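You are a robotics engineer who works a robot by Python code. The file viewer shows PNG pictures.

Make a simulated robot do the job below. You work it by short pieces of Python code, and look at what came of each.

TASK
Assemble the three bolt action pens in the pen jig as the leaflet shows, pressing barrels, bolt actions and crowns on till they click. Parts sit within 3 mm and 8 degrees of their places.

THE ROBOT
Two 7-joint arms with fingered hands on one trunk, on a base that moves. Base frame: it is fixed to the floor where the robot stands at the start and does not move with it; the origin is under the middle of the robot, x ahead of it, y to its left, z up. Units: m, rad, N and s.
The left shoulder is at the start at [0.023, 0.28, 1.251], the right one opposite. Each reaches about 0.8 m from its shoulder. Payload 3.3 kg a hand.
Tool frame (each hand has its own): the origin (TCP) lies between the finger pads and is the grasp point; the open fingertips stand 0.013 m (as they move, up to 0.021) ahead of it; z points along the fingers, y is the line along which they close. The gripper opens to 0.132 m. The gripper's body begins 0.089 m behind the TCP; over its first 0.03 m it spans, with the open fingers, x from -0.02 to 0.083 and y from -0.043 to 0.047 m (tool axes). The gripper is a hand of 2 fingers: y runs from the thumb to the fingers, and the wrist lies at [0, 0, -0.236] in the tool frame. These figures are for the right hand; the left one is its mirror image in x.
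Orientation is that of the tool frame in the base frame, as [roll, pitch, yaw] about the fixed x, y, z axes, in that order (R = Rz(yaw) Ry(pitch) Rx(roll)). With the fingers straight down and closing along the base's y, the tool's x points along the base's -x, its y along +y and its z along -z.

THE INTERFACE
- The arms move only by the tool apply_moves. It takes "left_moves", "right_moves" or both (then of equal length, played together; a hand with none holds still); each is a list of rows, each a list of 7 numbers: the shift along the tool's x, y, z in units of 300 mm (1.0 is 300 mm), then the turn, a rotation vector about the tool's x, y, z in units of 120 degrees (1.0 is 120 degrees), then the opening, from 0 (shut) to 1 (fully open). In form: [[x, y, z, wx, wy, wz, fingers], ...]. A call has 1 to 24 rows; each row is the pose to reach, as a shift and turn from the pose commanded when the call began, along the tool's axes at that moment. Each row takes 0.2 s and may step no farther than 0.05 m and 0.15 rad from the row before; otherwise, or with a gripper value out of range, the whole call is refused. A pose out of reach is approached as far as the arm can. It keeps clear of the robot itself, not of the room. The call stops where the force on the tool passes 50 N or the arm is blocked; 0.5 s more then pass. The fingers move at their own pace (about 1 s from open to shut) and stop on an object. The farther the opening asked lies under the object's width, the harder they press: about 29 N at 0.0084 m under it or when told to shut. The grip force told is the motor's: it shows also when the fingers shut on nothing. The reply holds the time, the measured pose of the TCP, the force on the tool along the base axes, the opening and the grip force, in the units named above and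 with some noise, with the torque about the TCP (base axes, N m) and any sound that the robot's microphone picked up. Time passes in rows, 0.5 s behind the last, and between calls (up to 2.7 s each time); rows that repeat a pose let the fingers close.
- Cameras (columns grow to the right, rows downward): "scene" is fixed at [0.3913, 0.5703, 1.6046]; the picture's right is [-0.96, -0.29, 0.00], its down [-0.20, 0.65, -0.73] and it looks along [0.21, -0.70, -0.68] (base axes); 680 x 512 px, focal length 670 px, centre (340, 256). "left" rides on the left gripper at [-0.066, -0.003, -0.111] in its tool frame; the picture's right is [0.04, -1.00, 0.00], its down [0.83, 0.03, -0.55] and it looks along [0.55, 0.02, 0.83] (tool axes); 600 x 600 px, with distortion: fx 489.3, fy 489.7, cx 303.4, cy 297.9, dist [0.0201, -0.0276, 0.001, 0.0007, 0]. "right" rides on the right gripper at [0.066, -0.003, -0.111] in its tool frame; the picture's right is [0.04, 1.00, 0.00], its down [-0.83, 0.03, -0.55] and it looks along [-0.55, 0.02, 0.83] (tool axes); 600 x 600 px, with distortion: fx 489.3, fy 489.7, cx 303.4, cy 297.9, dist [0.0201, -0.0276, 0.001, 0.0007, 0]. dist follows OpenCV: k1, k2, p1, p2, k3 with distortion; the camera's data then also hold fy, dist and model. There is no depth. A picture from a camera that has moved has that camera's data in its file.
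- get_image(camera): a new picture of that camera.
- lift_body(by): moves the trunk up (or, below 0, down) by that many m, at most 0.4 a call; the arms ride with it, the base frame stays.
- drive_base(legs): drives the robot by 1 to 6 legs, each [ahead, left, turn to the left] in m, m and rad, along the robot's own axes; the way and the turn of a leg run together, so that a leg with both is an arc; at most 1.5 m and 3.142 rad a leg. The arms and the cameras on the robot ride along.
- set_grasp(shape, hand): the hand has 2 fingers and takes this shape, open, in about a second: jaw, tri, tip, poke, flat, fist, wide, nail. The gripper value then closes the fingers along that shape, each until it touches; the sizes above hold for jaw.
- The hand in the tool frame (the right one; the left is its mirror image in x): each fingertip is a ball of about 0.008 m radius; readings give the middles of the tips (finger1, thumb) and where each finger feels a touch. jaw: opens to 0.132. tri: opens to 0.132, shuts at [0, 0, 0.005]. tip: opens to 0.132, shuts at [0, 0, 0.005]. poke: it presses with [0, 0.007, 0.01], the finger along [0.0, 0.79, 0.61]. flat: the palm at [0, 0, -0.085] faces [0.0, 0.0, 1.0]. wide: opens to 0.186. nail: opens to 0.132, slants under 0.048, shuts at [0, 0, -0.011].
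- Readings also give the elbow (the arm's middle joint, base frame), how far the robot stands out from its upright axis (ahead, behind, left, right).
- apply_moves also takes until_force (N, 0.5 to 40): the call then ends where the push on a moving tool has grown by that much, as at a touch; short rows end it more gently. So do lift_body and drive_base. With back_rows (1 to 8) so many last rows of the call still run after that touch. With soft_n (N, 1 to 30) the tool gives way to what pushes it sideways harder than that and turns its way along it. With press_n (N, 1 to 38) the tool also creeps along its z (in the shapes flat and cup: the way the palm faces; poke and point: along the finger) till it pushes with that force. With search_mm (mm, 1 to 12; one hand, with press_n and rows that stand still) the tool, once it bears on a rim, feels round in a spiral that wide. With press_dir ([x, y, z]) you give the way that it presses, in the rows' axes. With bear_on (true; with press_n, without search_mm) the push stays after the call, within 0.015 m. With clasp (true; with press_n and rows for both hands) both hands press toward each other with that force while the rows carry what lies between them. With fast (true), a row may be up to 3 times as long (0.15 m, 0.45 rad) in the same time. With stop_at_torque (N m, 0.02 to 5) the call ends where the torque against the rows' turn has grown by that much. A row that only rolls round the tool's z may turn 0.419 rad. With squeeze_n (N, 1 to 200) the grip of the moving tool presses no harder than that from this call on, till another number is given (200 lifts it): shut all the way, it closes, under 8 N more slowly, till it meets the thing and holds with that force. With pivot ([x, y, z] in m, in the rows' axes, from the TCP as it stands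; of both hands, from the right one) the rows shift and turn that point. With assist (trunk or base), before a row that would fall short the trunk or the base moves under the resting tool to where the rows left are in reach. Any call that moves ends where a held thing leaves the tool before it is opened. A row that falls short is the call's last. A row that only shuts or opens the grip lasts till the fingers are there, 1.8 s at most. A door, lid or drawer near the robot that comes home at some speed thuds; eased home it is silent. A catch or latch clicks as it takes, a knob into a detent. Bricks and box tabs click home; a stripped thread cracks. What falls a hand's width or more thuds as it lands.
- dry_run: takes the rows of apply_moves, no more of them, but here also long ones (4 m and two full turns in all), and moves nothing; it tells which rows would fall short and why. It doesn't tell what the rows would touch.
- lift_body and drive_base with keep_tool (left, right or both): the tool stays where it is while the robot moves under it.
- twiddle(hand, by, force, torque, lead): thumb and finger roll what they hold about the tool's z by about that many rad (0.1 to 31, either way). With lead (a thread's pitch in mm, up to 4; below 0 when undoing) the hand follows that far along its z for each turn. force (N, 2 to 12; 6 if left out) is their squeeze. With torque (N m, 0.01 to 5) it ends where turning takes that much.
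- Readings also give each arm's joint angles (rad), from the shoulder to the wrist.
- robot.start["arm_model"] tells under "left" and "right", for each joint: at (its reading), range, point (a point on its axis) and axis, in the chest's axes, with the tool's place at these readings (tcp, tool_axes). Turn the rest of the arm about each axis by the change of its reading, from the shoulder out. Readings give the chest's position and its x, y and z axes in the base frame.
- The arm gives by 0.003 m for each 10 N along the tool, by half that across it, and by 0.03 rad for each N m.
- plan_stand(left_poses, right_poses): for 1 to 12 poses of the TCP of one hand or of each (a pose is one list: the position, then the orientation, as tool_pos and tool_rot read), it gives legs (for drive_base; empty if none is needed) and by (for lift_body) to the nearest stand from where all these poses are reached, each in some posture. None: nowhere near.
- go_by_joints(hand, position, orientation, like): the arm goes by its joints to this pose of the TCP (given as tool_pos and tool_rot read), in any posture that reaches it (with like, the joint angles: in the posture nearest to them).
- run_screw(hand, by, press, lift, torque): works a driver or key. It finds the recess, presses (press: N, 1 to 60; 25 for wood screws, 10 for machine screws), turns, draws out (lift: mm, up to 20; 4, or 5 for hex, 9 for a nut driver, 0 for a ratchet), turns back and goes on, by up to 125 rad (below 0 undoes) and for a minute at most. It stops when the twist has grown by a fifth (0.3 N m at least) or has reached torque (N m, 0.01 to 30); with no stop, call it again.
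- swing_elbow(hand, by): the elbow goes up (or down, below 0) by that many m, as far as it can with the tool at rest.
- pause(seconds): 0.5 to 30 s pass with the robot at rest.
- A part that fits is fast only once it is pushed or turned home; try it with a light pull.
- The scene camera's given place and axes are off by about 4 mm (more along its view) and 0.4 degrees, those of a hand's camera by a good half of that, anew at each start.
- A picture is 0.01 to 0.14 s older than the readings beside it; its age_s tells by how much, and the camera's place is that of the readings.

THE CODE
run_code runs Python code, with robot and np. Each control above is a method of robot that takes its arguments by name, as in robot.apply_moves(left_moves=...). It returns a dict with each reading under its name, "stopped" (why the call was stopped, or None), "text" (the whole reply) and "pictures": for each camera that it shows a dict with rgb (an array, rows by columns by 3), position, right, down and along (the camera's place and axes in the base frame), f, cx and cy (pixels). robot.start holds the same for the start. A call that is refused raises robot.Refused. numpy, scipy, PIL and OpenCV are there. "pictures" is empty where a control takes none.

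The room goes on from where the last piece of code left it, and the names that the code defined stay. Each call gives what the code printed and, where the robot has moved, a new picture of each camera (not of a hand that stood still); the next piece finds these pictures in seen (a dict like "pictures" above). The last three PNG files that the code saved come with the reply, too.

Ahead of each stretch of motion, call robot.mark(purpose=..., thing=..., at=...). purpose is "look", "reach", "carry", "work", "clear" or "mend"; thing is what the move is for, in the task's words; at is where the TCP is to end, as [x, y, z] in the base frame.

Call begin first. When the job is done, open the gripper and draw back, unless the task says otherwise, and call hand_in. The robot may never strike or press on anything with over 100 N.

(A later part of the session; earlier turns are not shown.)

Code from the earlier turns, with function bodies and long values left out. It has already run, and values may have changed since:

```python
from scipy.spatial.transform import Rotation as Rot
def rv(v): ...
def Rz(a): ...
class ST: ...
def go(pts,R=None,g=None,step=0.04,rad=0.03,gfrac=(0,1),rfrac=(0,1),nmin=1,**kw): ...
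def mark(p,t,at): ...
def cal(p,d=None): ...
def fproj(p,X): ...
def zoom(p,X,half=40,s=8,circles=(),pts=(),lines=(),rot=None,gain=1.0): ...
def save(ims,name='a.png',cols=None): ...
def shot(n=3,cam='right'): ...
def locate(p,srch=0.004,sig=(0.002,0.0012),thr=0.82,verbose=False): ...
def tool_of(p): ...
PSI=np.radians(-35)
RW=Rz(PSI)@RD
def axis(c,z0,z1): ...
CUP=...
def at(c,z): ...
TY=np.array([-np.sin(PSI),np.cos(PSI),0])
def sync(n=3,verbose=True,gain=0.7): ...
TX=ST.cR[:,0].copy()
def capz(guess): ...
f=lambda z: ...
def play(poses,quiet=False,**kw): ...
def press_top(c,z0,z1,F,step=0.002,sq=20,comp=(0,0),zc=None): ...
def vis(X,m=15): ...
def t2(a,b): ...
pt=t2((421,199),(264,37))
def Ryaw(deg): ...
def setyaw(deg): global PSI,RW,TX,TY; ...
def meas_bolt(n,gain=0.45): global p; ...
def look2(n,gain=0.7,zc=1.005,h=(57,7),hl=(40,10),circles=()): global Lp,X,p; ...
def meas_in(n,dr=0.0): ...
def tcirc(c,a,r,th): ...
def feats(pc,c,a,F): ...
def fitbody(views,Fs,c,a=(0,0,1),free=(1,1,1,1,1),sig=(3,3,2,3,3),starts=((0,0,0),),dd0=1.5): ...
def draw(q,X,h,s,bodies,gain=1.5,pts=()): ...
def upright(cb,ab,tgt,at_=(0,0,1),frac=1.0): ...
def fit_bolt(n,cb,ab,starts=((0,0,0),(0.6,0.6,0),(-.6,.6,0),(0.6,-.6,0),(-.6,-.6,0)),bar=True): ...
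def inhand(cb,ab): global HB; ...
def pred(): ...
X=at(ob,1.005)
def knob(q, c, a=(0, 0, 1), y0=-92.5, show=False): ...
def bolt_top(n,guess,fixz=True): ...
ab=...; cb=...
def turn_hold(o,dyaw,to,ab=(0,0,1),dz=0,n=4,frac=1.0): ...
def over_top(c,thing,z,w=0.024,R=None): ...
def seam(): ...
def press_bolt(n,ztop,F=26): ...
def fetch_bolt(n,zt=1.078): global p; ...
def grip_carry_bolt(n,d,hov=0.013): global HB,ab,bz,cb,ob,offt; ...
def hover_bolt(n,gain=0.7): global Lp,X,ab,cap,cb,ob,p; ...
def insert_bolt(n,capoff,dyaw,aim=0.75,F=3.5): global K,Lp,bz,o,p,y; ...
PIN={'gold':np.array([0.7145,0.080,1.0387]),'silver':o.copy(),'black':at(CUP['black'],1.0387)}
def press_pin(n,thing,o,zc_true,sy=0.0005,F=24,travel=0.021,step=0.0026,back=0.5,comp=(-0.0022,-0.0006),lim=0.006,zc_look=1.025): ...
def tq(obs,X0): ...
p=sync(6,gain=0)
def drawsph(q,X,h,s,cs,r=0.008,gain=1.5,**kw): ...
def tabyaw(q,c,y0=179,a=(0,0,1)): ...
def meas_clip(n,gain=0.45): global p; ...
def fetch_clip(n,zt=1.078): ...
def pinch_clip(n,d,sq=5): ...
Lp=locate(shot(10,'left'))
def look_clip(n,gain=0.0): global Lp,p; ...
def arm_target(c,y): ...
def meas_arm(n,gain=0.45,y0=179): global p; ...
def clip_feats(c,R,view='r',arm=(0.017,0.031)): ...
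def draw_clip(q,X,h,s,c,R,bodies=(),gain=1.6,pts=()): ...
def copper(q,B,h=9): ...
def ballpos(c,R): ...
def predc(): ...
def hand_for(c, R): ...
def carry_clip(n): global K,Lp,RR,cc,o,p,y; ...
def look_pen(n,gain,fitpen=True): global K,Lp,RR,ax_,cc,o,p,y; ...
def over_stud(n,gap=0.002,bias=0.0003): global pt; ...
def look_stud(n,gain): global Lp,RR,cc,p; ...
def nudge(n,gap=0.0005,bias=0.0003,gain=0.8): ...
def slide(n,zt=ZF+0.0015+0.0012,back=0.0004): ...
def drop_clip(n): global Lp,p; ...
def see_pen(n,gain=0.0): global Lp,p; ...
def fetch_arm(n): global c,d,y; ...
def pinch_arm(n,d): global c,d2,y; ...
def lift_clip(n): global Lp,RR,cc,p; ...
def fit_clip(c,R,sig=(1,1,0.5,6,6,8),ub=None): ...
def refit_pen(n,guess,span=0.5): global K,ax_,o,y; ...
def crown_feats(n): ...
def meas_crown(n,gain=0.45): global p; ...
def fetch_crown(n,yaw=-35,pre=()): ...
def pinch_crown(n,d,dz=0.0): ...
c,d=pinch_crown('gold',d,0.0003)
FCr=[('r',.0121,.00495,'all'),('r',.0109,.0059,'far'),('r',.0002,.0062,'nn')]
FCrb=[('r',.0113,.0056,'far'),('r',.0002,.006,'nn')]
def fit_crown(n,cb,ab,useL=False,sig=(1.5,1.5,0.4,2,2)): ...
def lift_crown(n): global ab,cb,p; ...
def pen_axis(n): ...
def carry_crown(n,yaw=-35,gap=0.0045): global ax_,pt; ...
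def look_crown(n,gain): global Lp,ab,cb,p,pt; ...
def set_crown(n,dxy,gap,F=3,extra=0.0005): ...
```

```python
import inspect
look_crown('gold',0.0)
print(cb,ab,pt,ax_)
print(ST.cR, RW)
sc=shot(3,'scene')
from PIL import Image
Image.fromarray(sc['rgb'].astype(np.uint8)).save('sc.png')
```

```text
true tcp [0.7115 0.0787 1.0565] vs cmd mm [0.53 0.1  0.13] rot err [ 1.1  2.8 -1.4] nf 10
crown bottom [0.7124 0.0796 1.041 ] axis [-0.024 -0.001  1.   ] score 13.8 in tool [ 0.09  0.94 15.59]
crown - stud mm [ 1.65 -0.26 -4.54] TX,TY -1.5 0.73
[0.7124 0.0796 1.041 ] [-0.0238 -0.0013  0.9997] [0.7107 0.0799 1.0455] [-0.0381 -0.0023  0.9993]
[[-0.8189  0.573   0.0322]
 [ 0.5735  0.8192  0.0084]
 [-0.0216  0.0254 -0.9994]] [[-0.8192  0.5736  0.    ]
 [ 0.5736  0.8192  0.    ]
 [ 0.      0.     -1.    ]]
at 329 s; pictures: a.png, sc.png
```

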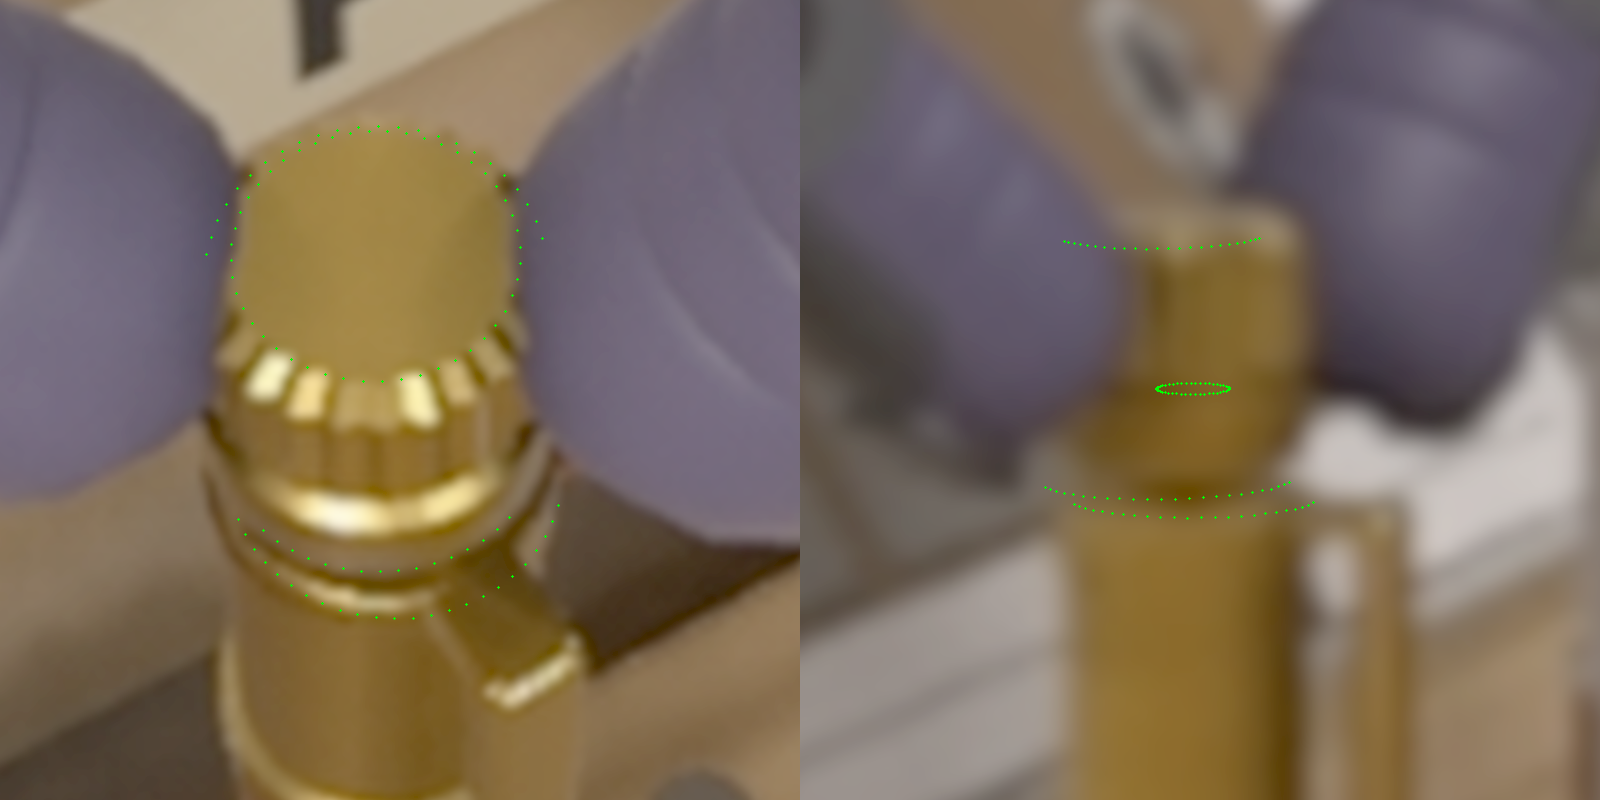

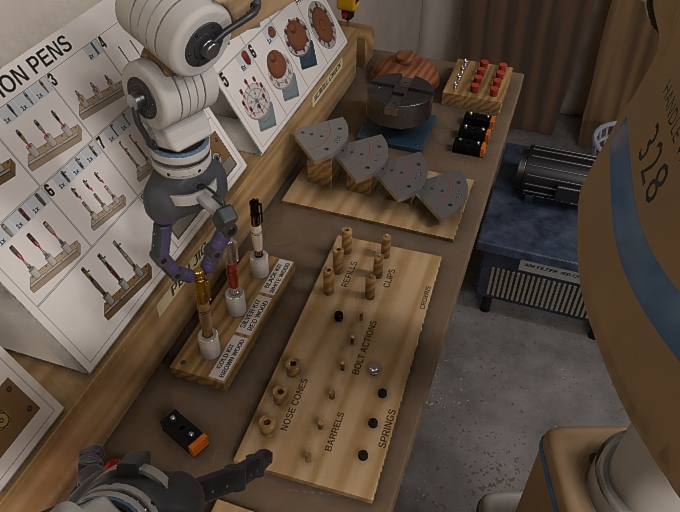

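```python
mark('carry','gold crown',at(CUP['gold'],1.0565))
u=np.r_[(CUP['gold'][:2]-np.array([0.7117,0.080])),0]
c0=ST.cp.copy(); R0=ST.cR.copy(); w_=Rot.from_matrix(R0.T@RW).as_rotvec()
r=play([(c0+u*f,R0@rv(w_*f),0) for f in (0.35,0.7,1.0)])
r=over_top(ST.cp.copy(),'gold crown',1.073,R=RW)
print(r['text'][:400])
look2('gold',gain=0.7,zc=1.04,h=(57,7),hl=(40,10))
```

```text
t 330.0 pos [0.7134 0.0761 1.056 ] F [-0.1, 0.1, -0.2] T [0.01, 0.01, 0.01] w 0.0076 gf 4.0 stop None fingertips: [[0.0002, 0.0126, 0.0048], [0.0, -0.0123, 0.0048]] | touch: [[0.0015, 0.0075, 0.005], [-0.0004, -0.0068, 0.0049]]
t 333.3 pos [0.7147 0.0756 1.0721] F [0.3, 0.4, -0.7] T [-0.01, -0.01, 0.02] w 0.0 gf 20.6 stop None fingertips: [[-0.0005, 0.0062, 0.0055], [-0.0012, -0.0054, 0.0033]]
time_s: 333.3
left_tool_pos: [0.6127, 0.3169, 1.0735]
left_tool_rot: [3.135, -0.822, -1.301]
left_wrist_force: [-0.3, -0.1, 0.2]
left_torque: [-0.01, 0.0, 0.02]
left_width: 0.1322
left_gripper_force: 0.1
left_shape: jaw
left_fingertips: [[0.0005, 0.0733, 0.0047], [0.0003, -0.0747, 0.0049]]
left_joint angles: [1.328, 0.356, -1.573, 1.124, -0.827, 0.44, -0.766]
left_elbow: [0.3506, 0.5726, 1.337]
ri
 true tcp [0.7154 0.0764 1.0732] vs cmd mm [ 0.54 -2.36  0.22] rot err [ 1.1  0.4 -1.2] nf 12
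at 333 s; pictures: scene, right, a.png
```

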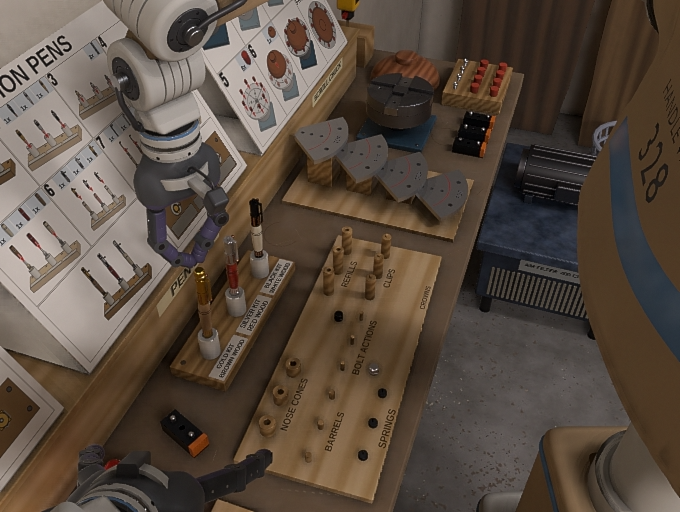

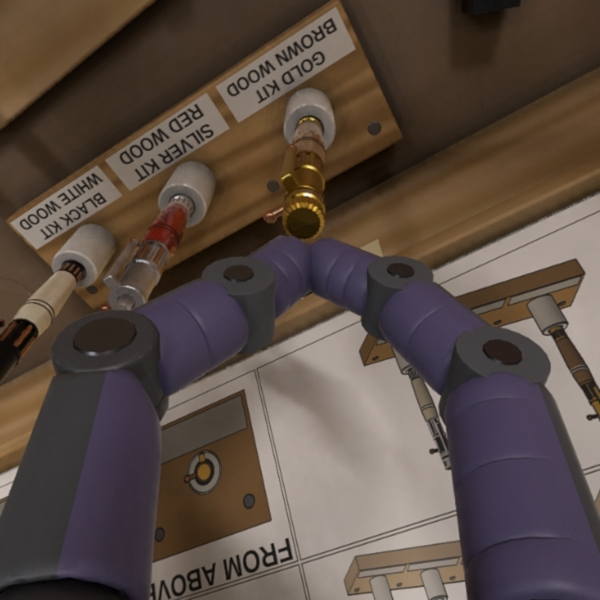

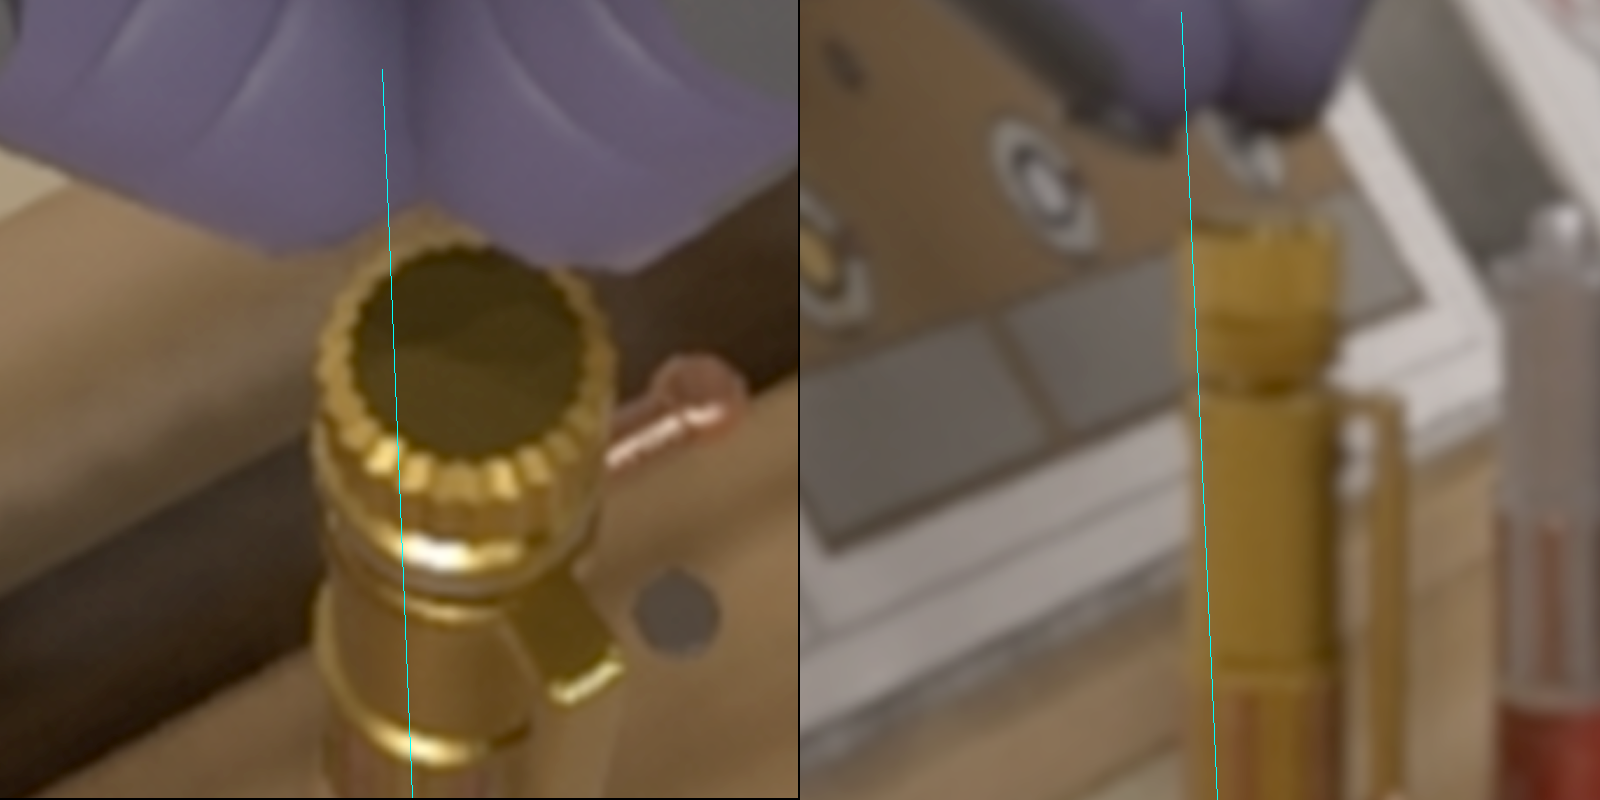

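```python
from scipy.optimize import least_squares
def zpix(p,X,half,s,uv):
    pc=cal(p); u=fproj(pc,np.array(X,float)); x0=int(round(u[0]))-half; y0=int(round(u[1]))-half
    a=np.array(uv,float)
    if p['cam']!='scene': a=2*half*s-1-a
    return (a-(s-1)/2)/s+[x0,y0]
def tri2(obs,X0):
    f=lambda Y:np.concatenate([(fproj(cal(q),Y)-u)*w for q,u,w in obs])
    s=least_squares(f,np.array(X0,float),x_scale=1e-3); return s.x,s.fun
o,res=tri2([(p,zpix(p,X,57,7,(469,351)),1),(Lp,zpix(Lp,X,40,10,(459,222)),1)],X)
print(o,res)
```

```text
[0.7103 0.0796 1.0534] [-0.0338 -0.0306  0.1179  0.0301]
at 333 s; pictures: none, as the robot has not moved
```

```python
r=press_pin('gold','gold crown',o,o[2]+0.0138,sy=0.0004,F=24,back=0.25,lim=0.008,zc_look=1.04)
print(r['stopped'],[l for l in r['text'].split('\n') if 'heard' in l or 'sound' in l])
```

```text
top [0.7103 0.0796 1.0534] off axis [-5.33 -0.59] vs seam TX,TY 6.005883328505686 -0.7079809083310638
t 335.7 pos [0.714  0.0813 1.0658] F [-0.1, 0.2, 4.1] T [-0.07, -0.02, 0.0] w 0.0 gf 13.5 stop stopped in row 9 (right hand): the force on the tool changed by as much as was asked; the commanded pose now lies on the row's line, as far along as the tool got fingertips: [[-0.0003, 0.0073, 0.0048], [-0.0002, -0.0043, 0.002]] | heard: snap
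 true tcp [0.7138 0.082  1.0661] vs cmd mm [ 3.52  2.81 -0.19] rot err [ 0.9 -0.  -1.1] nf 11
stopped in row 9 (right hand): the force on the tool changed by as much as was asked; the commanded pose now lies on the row's line, as far along as the tool got ['heard: snap']
at 336 s; pictures: scene, right, a.png
```

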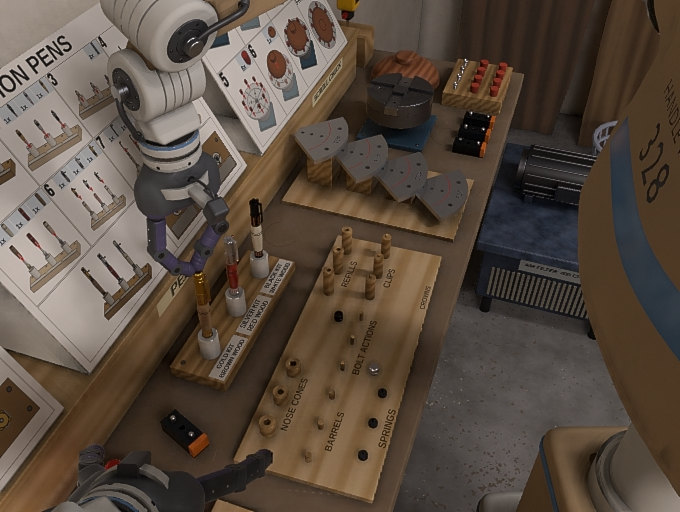

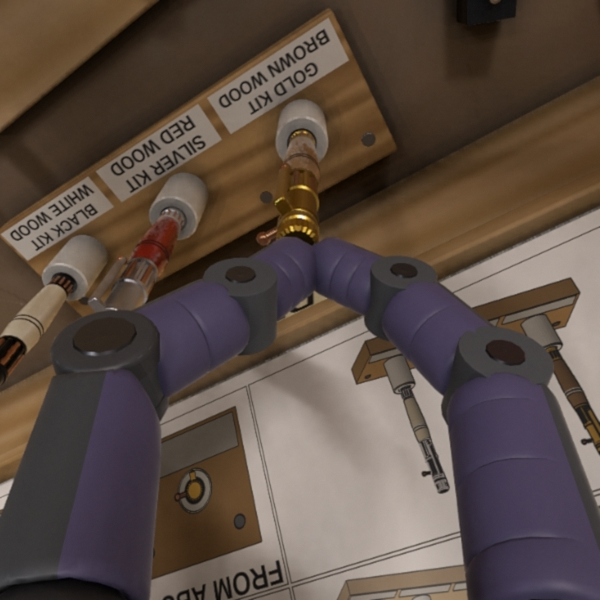

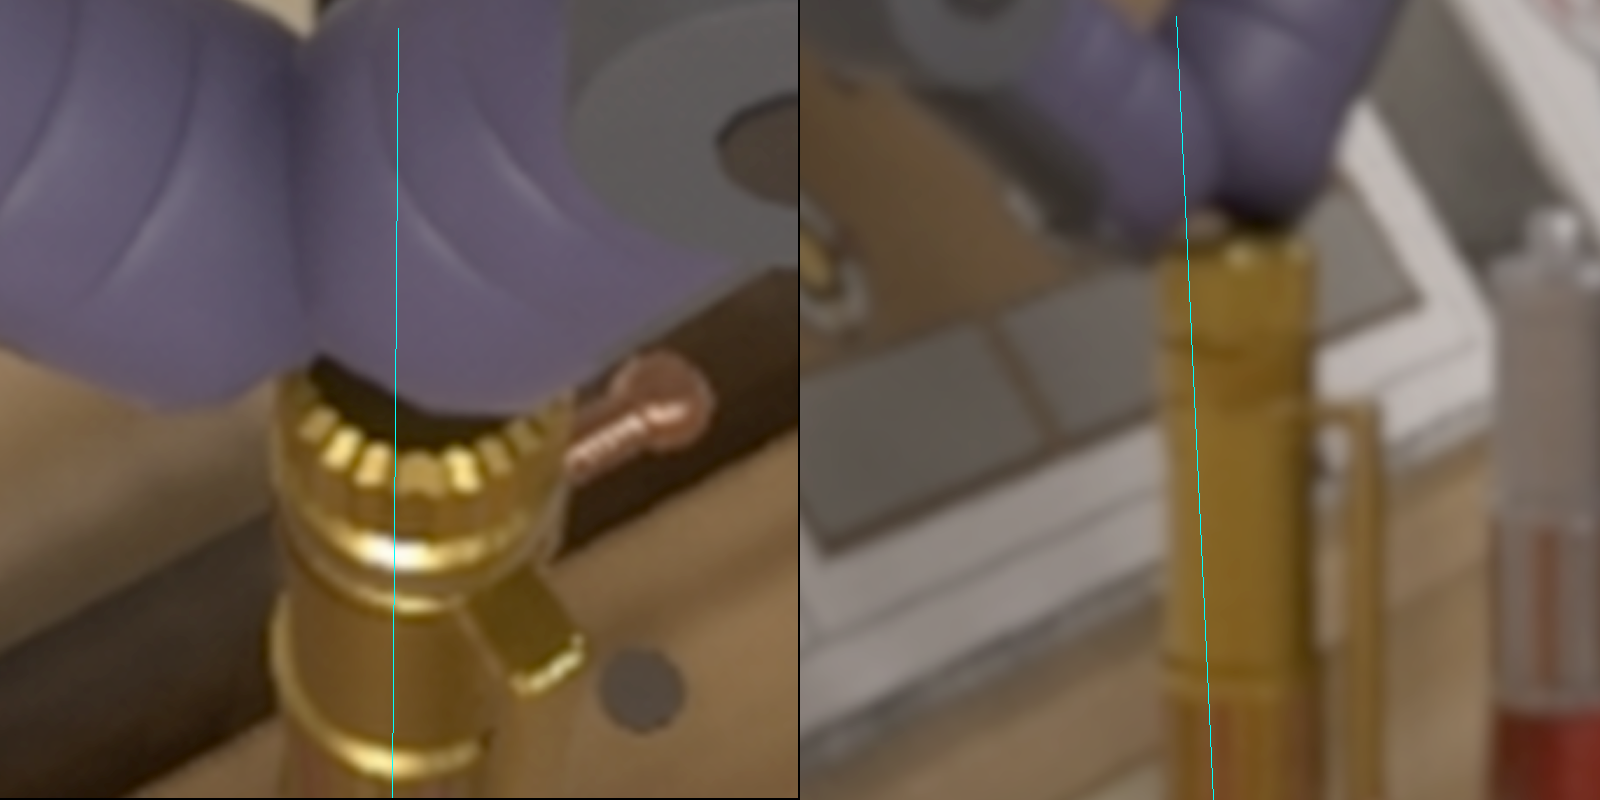

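```python
def around(n,c,z=1.0565,w=0.026):
    mark('reach',n+' crown',at(c,z)); g=w/0.132; c0=ST.cp.copy()
    h=np.r_[c[:2],0]-0.0004*TY
    return play([(at(c0,1.0705),ST.cR,0.0),(at(h,1.071),RW,g),(at(h,1.064),RW,g),(at(h,z),RW,g)])
r=around('gold',np.array([0.7108,0.0798,0]))
look2('gold',gain=0.7,zc=1.04,h=(57,7),hl=(40,10))
```

```text
t 337.1 pos [0.7083 0.0779 1.0565] F [0.4, -0.4, -0.4] T [-0.01, 0.02, -0.04] w 0.0259 gf 0.0 stop None fingertips: [[0.0007, 0.021, 0.0052], [-0.0004, -0.021, 0.0045]]
 true tcp [0.7093 0.0789 1.0576] vs cmd mm [-1.3  -0.6   1.11] rot err [ 1.1  1.7 -1.3] nf 14
at 337 s; pictures: scene, right, a.png
```

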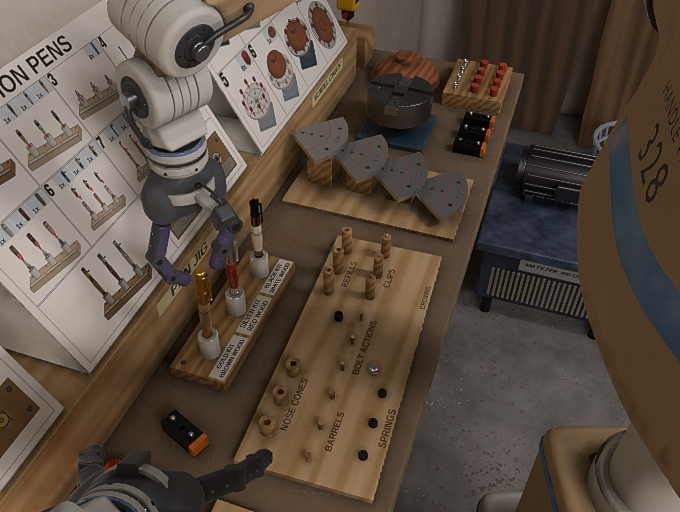

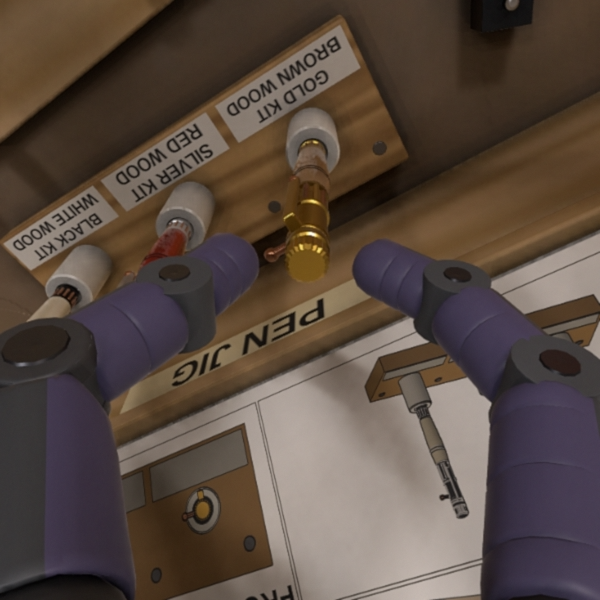

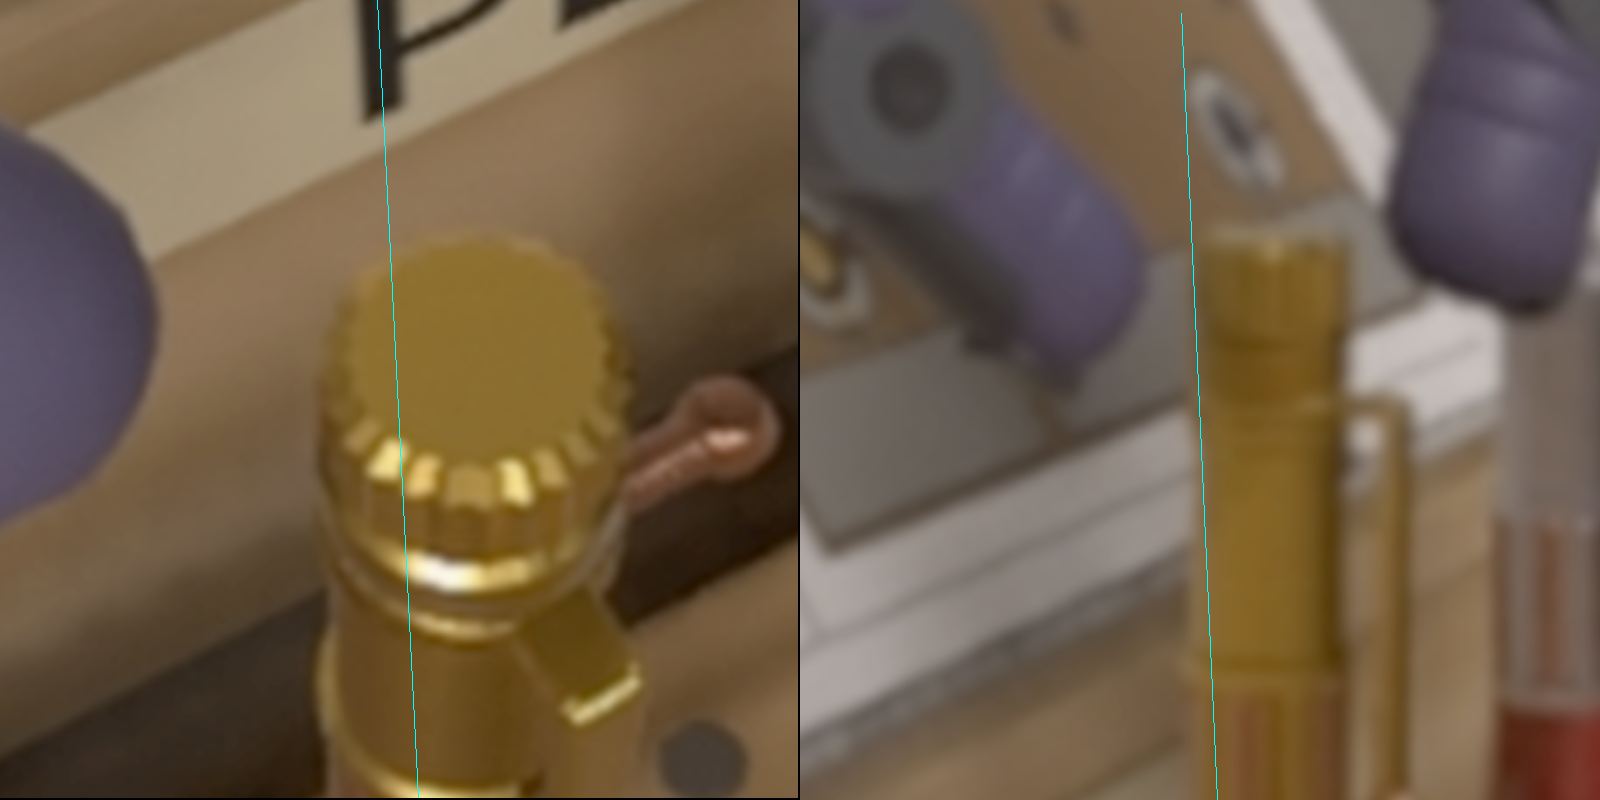

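```python
o,res=tri2([(p,zpix(p,X,57,7,(476,350)),1),(Lp,zpix(Lp,X,40,10,(475,238)),1)],X); print(o,res)
def lowview(n,Lq,q,name,z=0.945):
    Y=at(CUP[n],z)
    return [zoom(q,Y,33,12,lines=axis(CUP[n],0.9365,1.07),gain=1.5),zoom(Lq,Y,33,12,lines=axis(CUP[n],0.9365,1.07),gain=1.5)]
L0=Lp; p0=p
def pull(n,o,lift=0.004):
    global p,Lp,X
    h=np.r_[o[:2],0]-0.0004*TY+(ST.cp-ST.tp)*[1,1,0]; z=o[2]+0.0025+(ST.cp[2]-ST.tp[2])
    mark('work',n+' crown',at(CUP[n],z+lift))
    u=np.r_[(CUP[n]-o)[:2],0]
    r=play([(at(h,z),RW,ST.g),(at(h,z),RW,0.0)],squeeze_n=6)
    r=play([(at(h+u*f,z+lift*k),RW,0.0) for f,k in ((0.4,0.1),(0.8,0.4),(1,0.75),(1,1))])
    look2(n,gain=0.5,zc=1.04,h=(57,7),hl=(40,10))
    return r
r=pull('gold',o)
a=lowview('gold',L0,p0,''); b=lowview('gold',Lp,p,'')
save([a[1],b[1]],'b.png')
```

```text
[0.7096 0.0798 1.0526] [-0.2546 -0.2507  0.9597  0.3203]
t 338.3 pos [0.7072 0.0782 1.0537] F [0.2, 0.3, 0.4] T [-0.03, 0.04, -0.01] w 0.0104 gf 6.2 stop None fingertips: [[0.0, 0.0122, 0.0046], [-0.0004, -0.0131, 0.0037]] | touch: [[0.0013, 0.0064, 0.0043], [-0.0007, -0.0062, 0.004]]
t 339.9 pos [0.7151 0.0788 1.0581] F [0.4, -0.3, -0.7] T [0.02, 0.01, 0.0] w 0.0103 gf 6.1 stop None fingertips: [[0.0, 0.0122, 0.0046], [0.0004, -0.0118, 0.004]] | touch: [[0.001, 0.0062, 0.0047], [-0.0002, -0.0061, 0.0038]]
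 true tcp [0.7155 0.0794 1.0587] vs cmd mm [-0.25 -0.61 -0.  ] rot err [ 1.   0.4 -1.1] nf 11
at 340 s; pictures: scene, right, a.png, b.png
```

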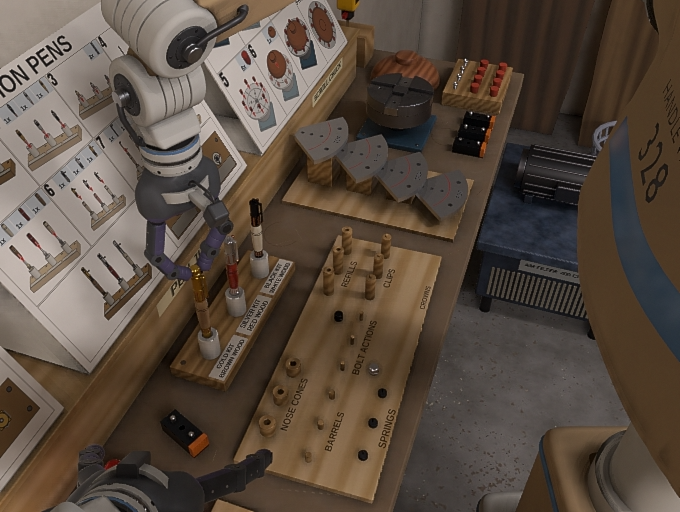

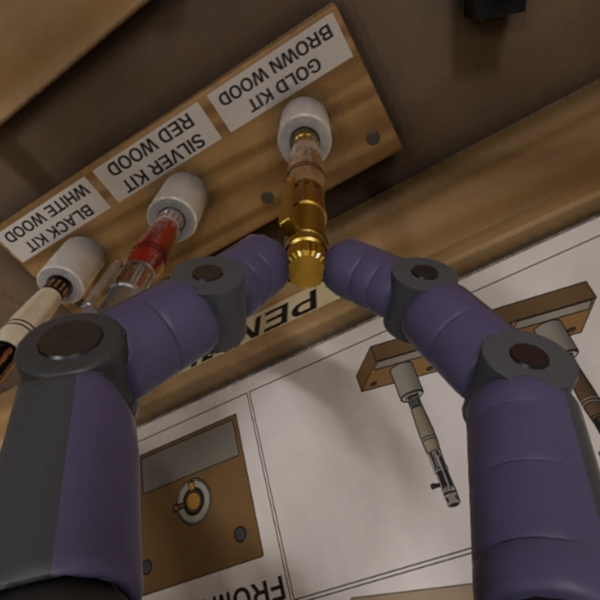

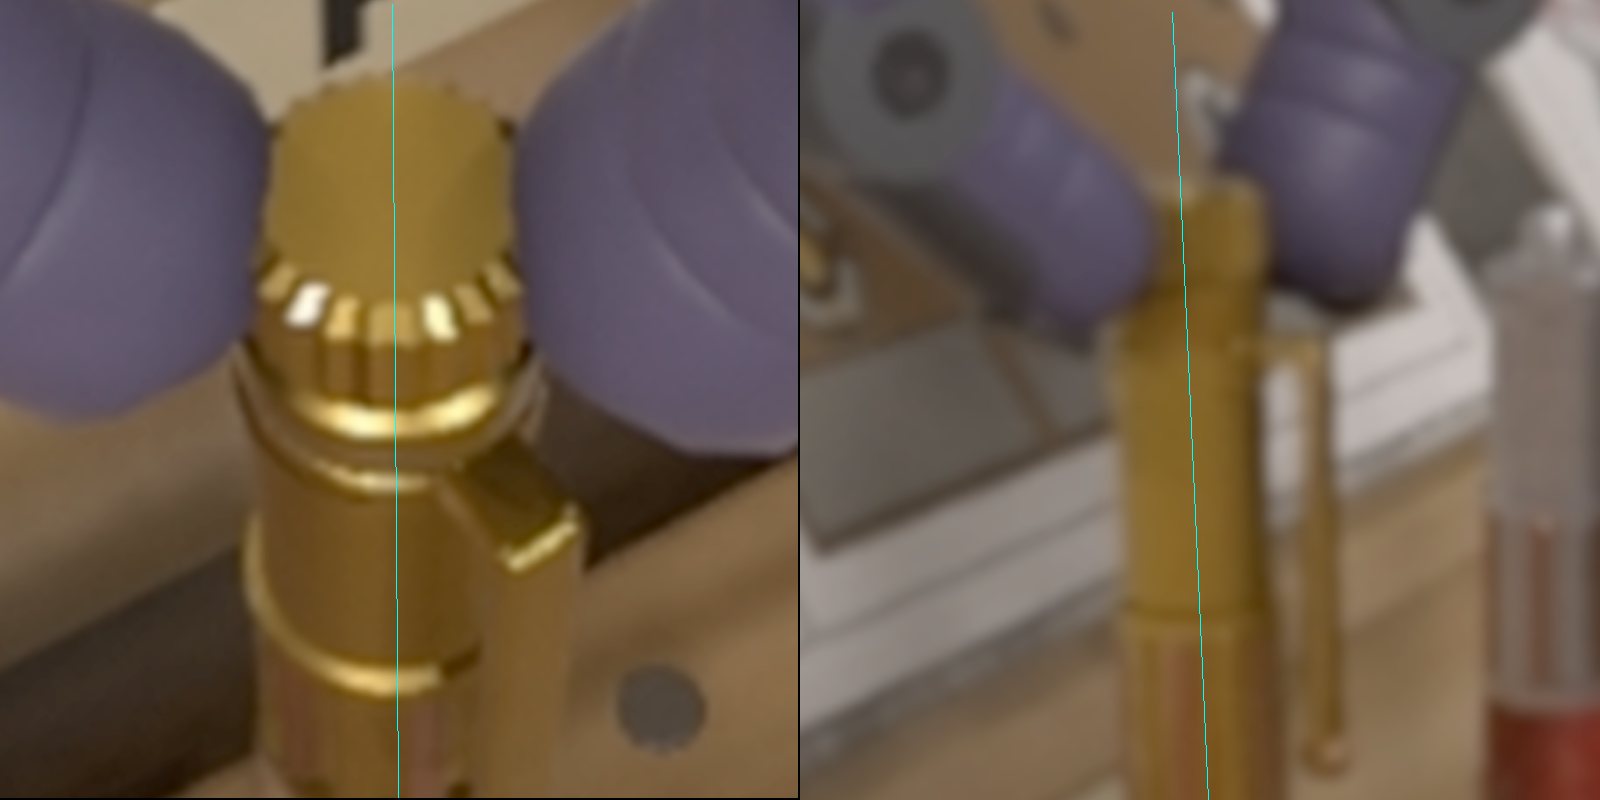

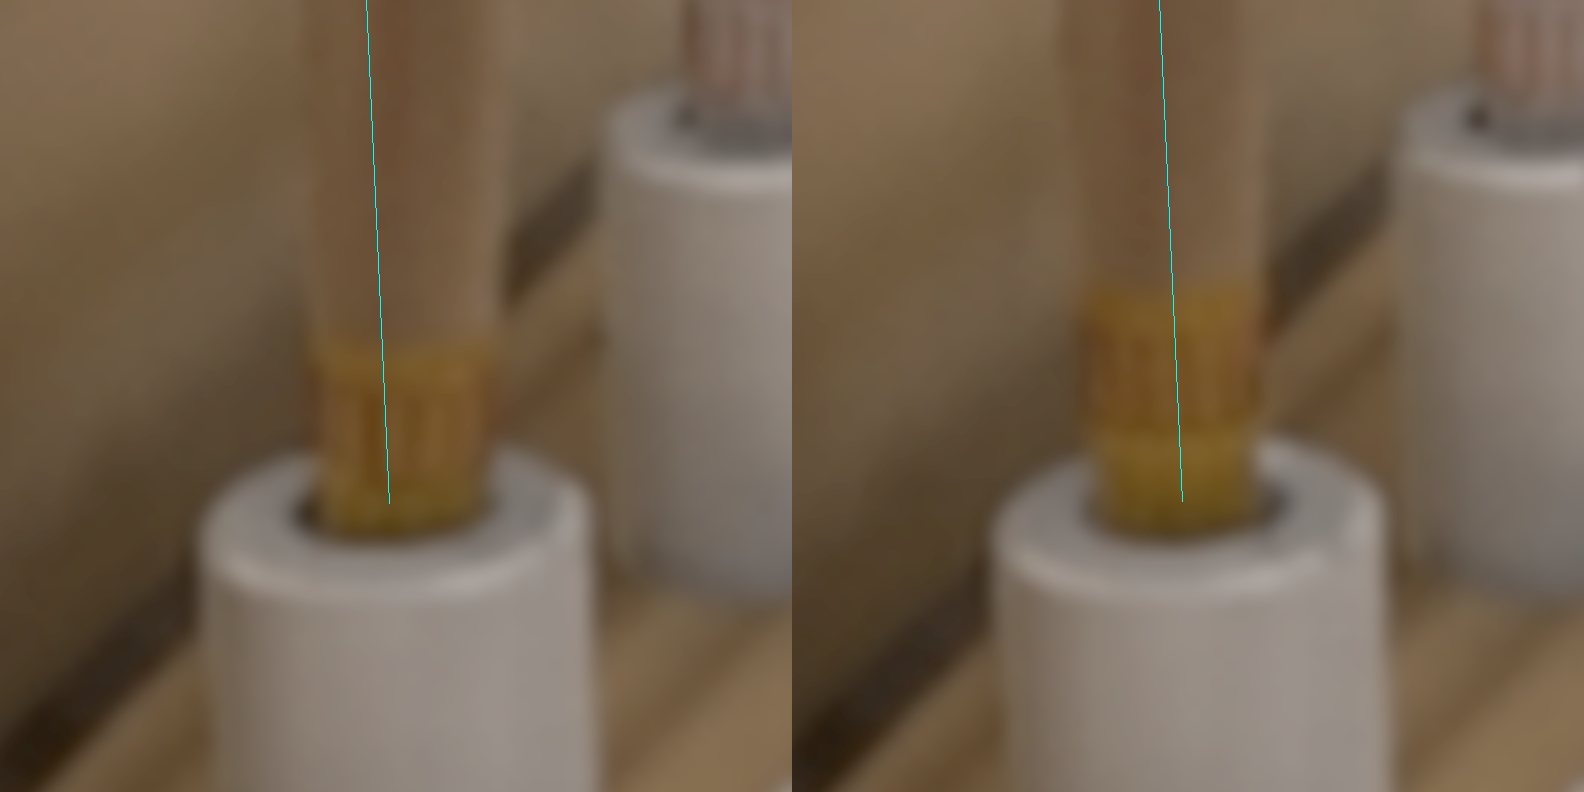

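```python
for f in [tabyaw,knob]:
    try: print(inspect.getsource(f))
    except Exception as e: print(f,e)
o2,res=tri2([(p,zpix(p,X,57,7,(388,197)),1),(Lp,zpix(Lp,X,40,10,(382,185)),0.5)],X); print(o2,res)
print(tabyaw(p,o2-[0,0,0.0121],177,np.array([0,0,1.])))
```

```text
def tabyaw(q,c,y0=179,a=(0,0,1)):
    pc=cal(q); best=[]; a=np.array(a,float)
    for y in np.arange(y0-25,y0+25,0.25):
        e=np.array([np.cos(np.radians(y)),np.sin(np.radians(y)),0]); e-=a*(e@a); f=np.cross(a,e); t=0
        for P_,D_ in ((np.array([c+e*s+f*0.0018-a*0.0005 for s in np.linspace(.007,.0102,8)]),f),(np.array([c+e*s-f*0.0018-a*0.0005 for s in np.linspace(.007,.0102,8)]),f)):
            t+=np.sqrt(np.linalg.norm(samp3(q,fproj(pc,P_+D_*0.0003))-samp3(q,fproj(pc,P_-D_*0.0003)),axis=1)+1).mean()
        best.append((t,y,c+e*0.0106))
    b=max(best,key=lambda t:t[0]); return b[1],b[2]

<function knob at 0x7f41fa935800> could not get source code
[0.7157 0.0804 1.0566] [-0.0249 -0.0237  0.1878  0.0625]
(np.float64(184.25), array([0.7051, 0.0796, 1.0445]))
at 340 s; pictures: none, as the robot has not moved
```

```python
def onz(q,u,z,X0):
    f=lambda Y:(fproj(cal(q),np.r_[Y,z])-u)
    return np.r_[least_squares(f,np.array(X0[:2],float),x_scale=1e-3).x,z]
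for z in (1.0435,1.044,1.0445):
    e=onz(p,zpix(p,X,57,7,(545,537)),z,X); d=e-o2; print(z,e,np.hypot(*d[:2])*1e3,np.degrees(np.arctan2(d[1],d[0]))%360)
# before the pull
o1=o
for z in (1.039,1.0395,1.040):
    e=onz(p0,zpix(p0,X,57,7,(603,698)),z,X); d=e-(o1+[0.0005,0,0]); print(z,e,np.hypot(*d[:2])*1e3,np.degrees(np.arctan2(d[1],d[0]))%360)
def tabl(c,y,a=np.array([0,0,1.])):
    e=np.array([np.cos(np.radians(y)),np.sin(np.radians(y)),0]); f=np.cross(a,e)
    return [(c+e*.006+f*s,c+e*.011+f*s) for s in (-.0018,.0018)]+[(c+e*.011+f*.0018,c+e*.011-f*.0018),(c+e*.011+f*.0018,c+e*.011+f*.0018-a*.03),(c+e*.011-f*.0018,c+e*.011-f*.0018-a*.03)]
cr=o2-[0,0,0.0121]
save([zoom(p,cr,57,7,lines=tabl(cr,y),circles=[(o2,0.00495),(cr,0.00615)],gain=1.5) for y in (177.5,183)])
```

```text
1.0435 [0.7053 0.0796 1.0435] 10.403065835544423 184.6103654557284
1.044 [0.7051 0.0797 1.044 ] 10.575324626283939 183.7536627795344
1.0445 [0.705  0.0798 1.0445] 10.74987167450414 182.9246004866686
1.039 [0.6995 0.0802 1.039 ] 10.573715712602054 177.96721731742136
1.0395 [0.6993 0.0804 1.0395] 10.75843296039844 177.2808253508894
1.04 [0.6991 0.0805 1.04  ] 10.944641967006568 176.617697038859
at 340 s; pictures: a.png
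```

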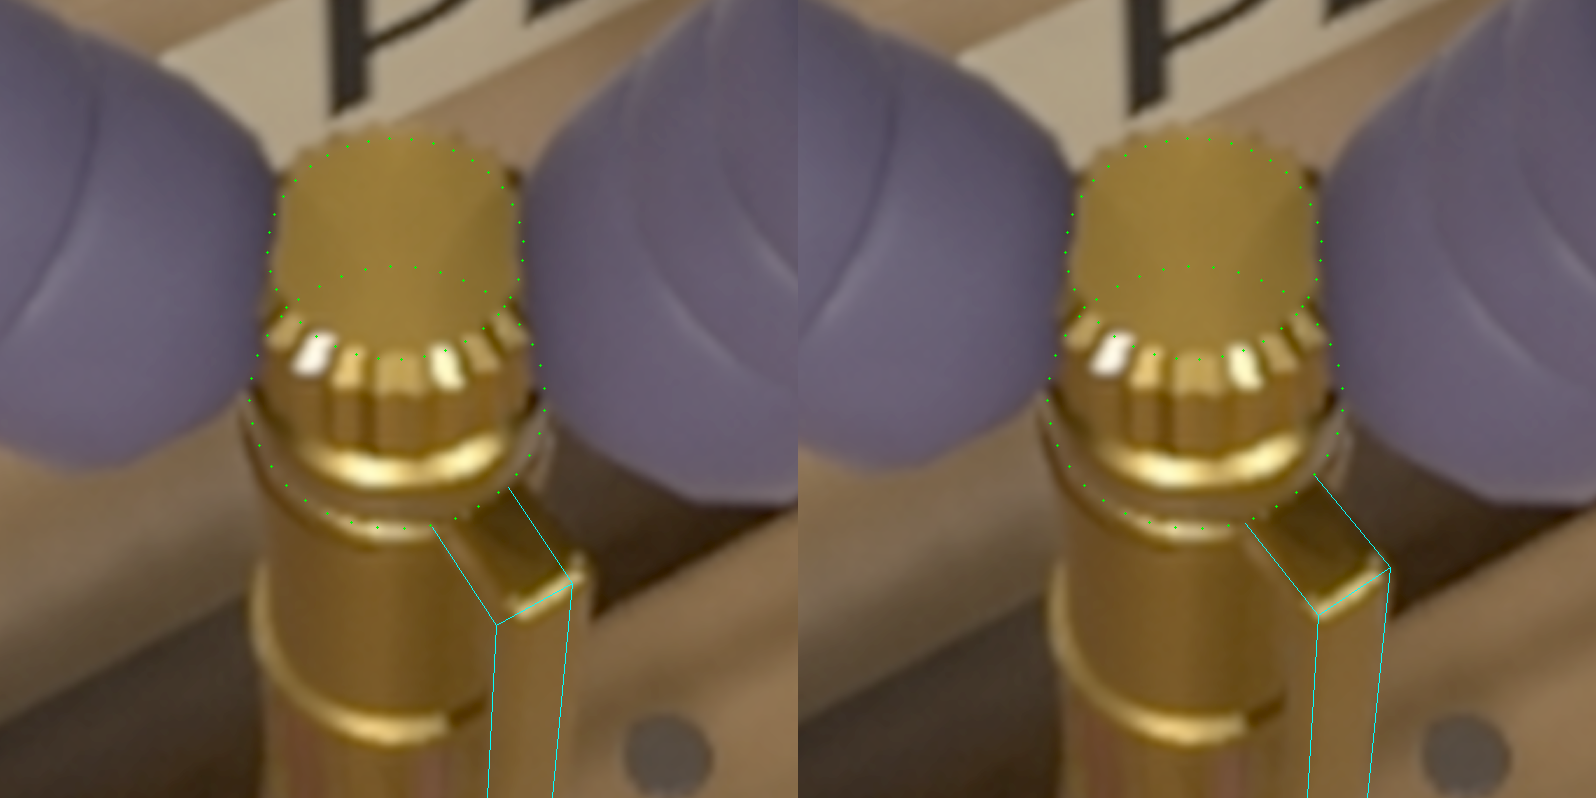

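```python
def set_back(n,dyaw,dxy=(0,0),L=0.0062,F=2.5):
    c0=ST.cp.copy(); R0=ST.cR.copy(); mark('carry',n+' pen',at(CUP[n],c0[2]-0.004)); d=np.r_[dxy,0]
    poses=[(c0+d*f-[0,0,L*k],Rz(np.radians(dyaw)*f)@R0,0.0) for f,k in ((0.6,0.1),(1,0.3),(1,0.55),(1,0.8),(1,1))]
    r=play(poses,until_force=F)
    look2(n,gain=0.5,zc=1.04,h=(57,7),hl=(40,10)); return r
r=set_back('gold',-6.0)
cr=at(CUP['gold'],1.0401)
save([zoom(p,cr,57,7,lines=tabl(cr,177.5),circles=[(cr+[0,0,.0121],0.00495),(cr,0.00615)],gain=1.5),lowview('gold',Lp,p,'')[1]],'b.png')
```

```text
t 341.5 pos [0.7135 0.0785 1.0534] F [-0.6, 0.2, 1.0] T [0.01, 0.01, 0.0] w 0.0102 gf 5.7 stop stopped in row 5 (right hand): the force on the tool changed by as much as was asked; the commanded pose now lies on the row's line, as far along as the tool got fingertips: [[0.0, 0.0122, 0.0046], [0.0004, -0.0118, 0.004]] | touch: [[0.0006, 0.0063, 0.0049], [-0.0004, -0.0056, 0.0041]]
 true tcp [0.7149 0.0799 1.0544] vs cmd mm [1.44 1.43 1.04] rot err [ 0.2  0.8 -1. ] nf 12
at 342 s; pictures: scene, right, a.png, b.png
```

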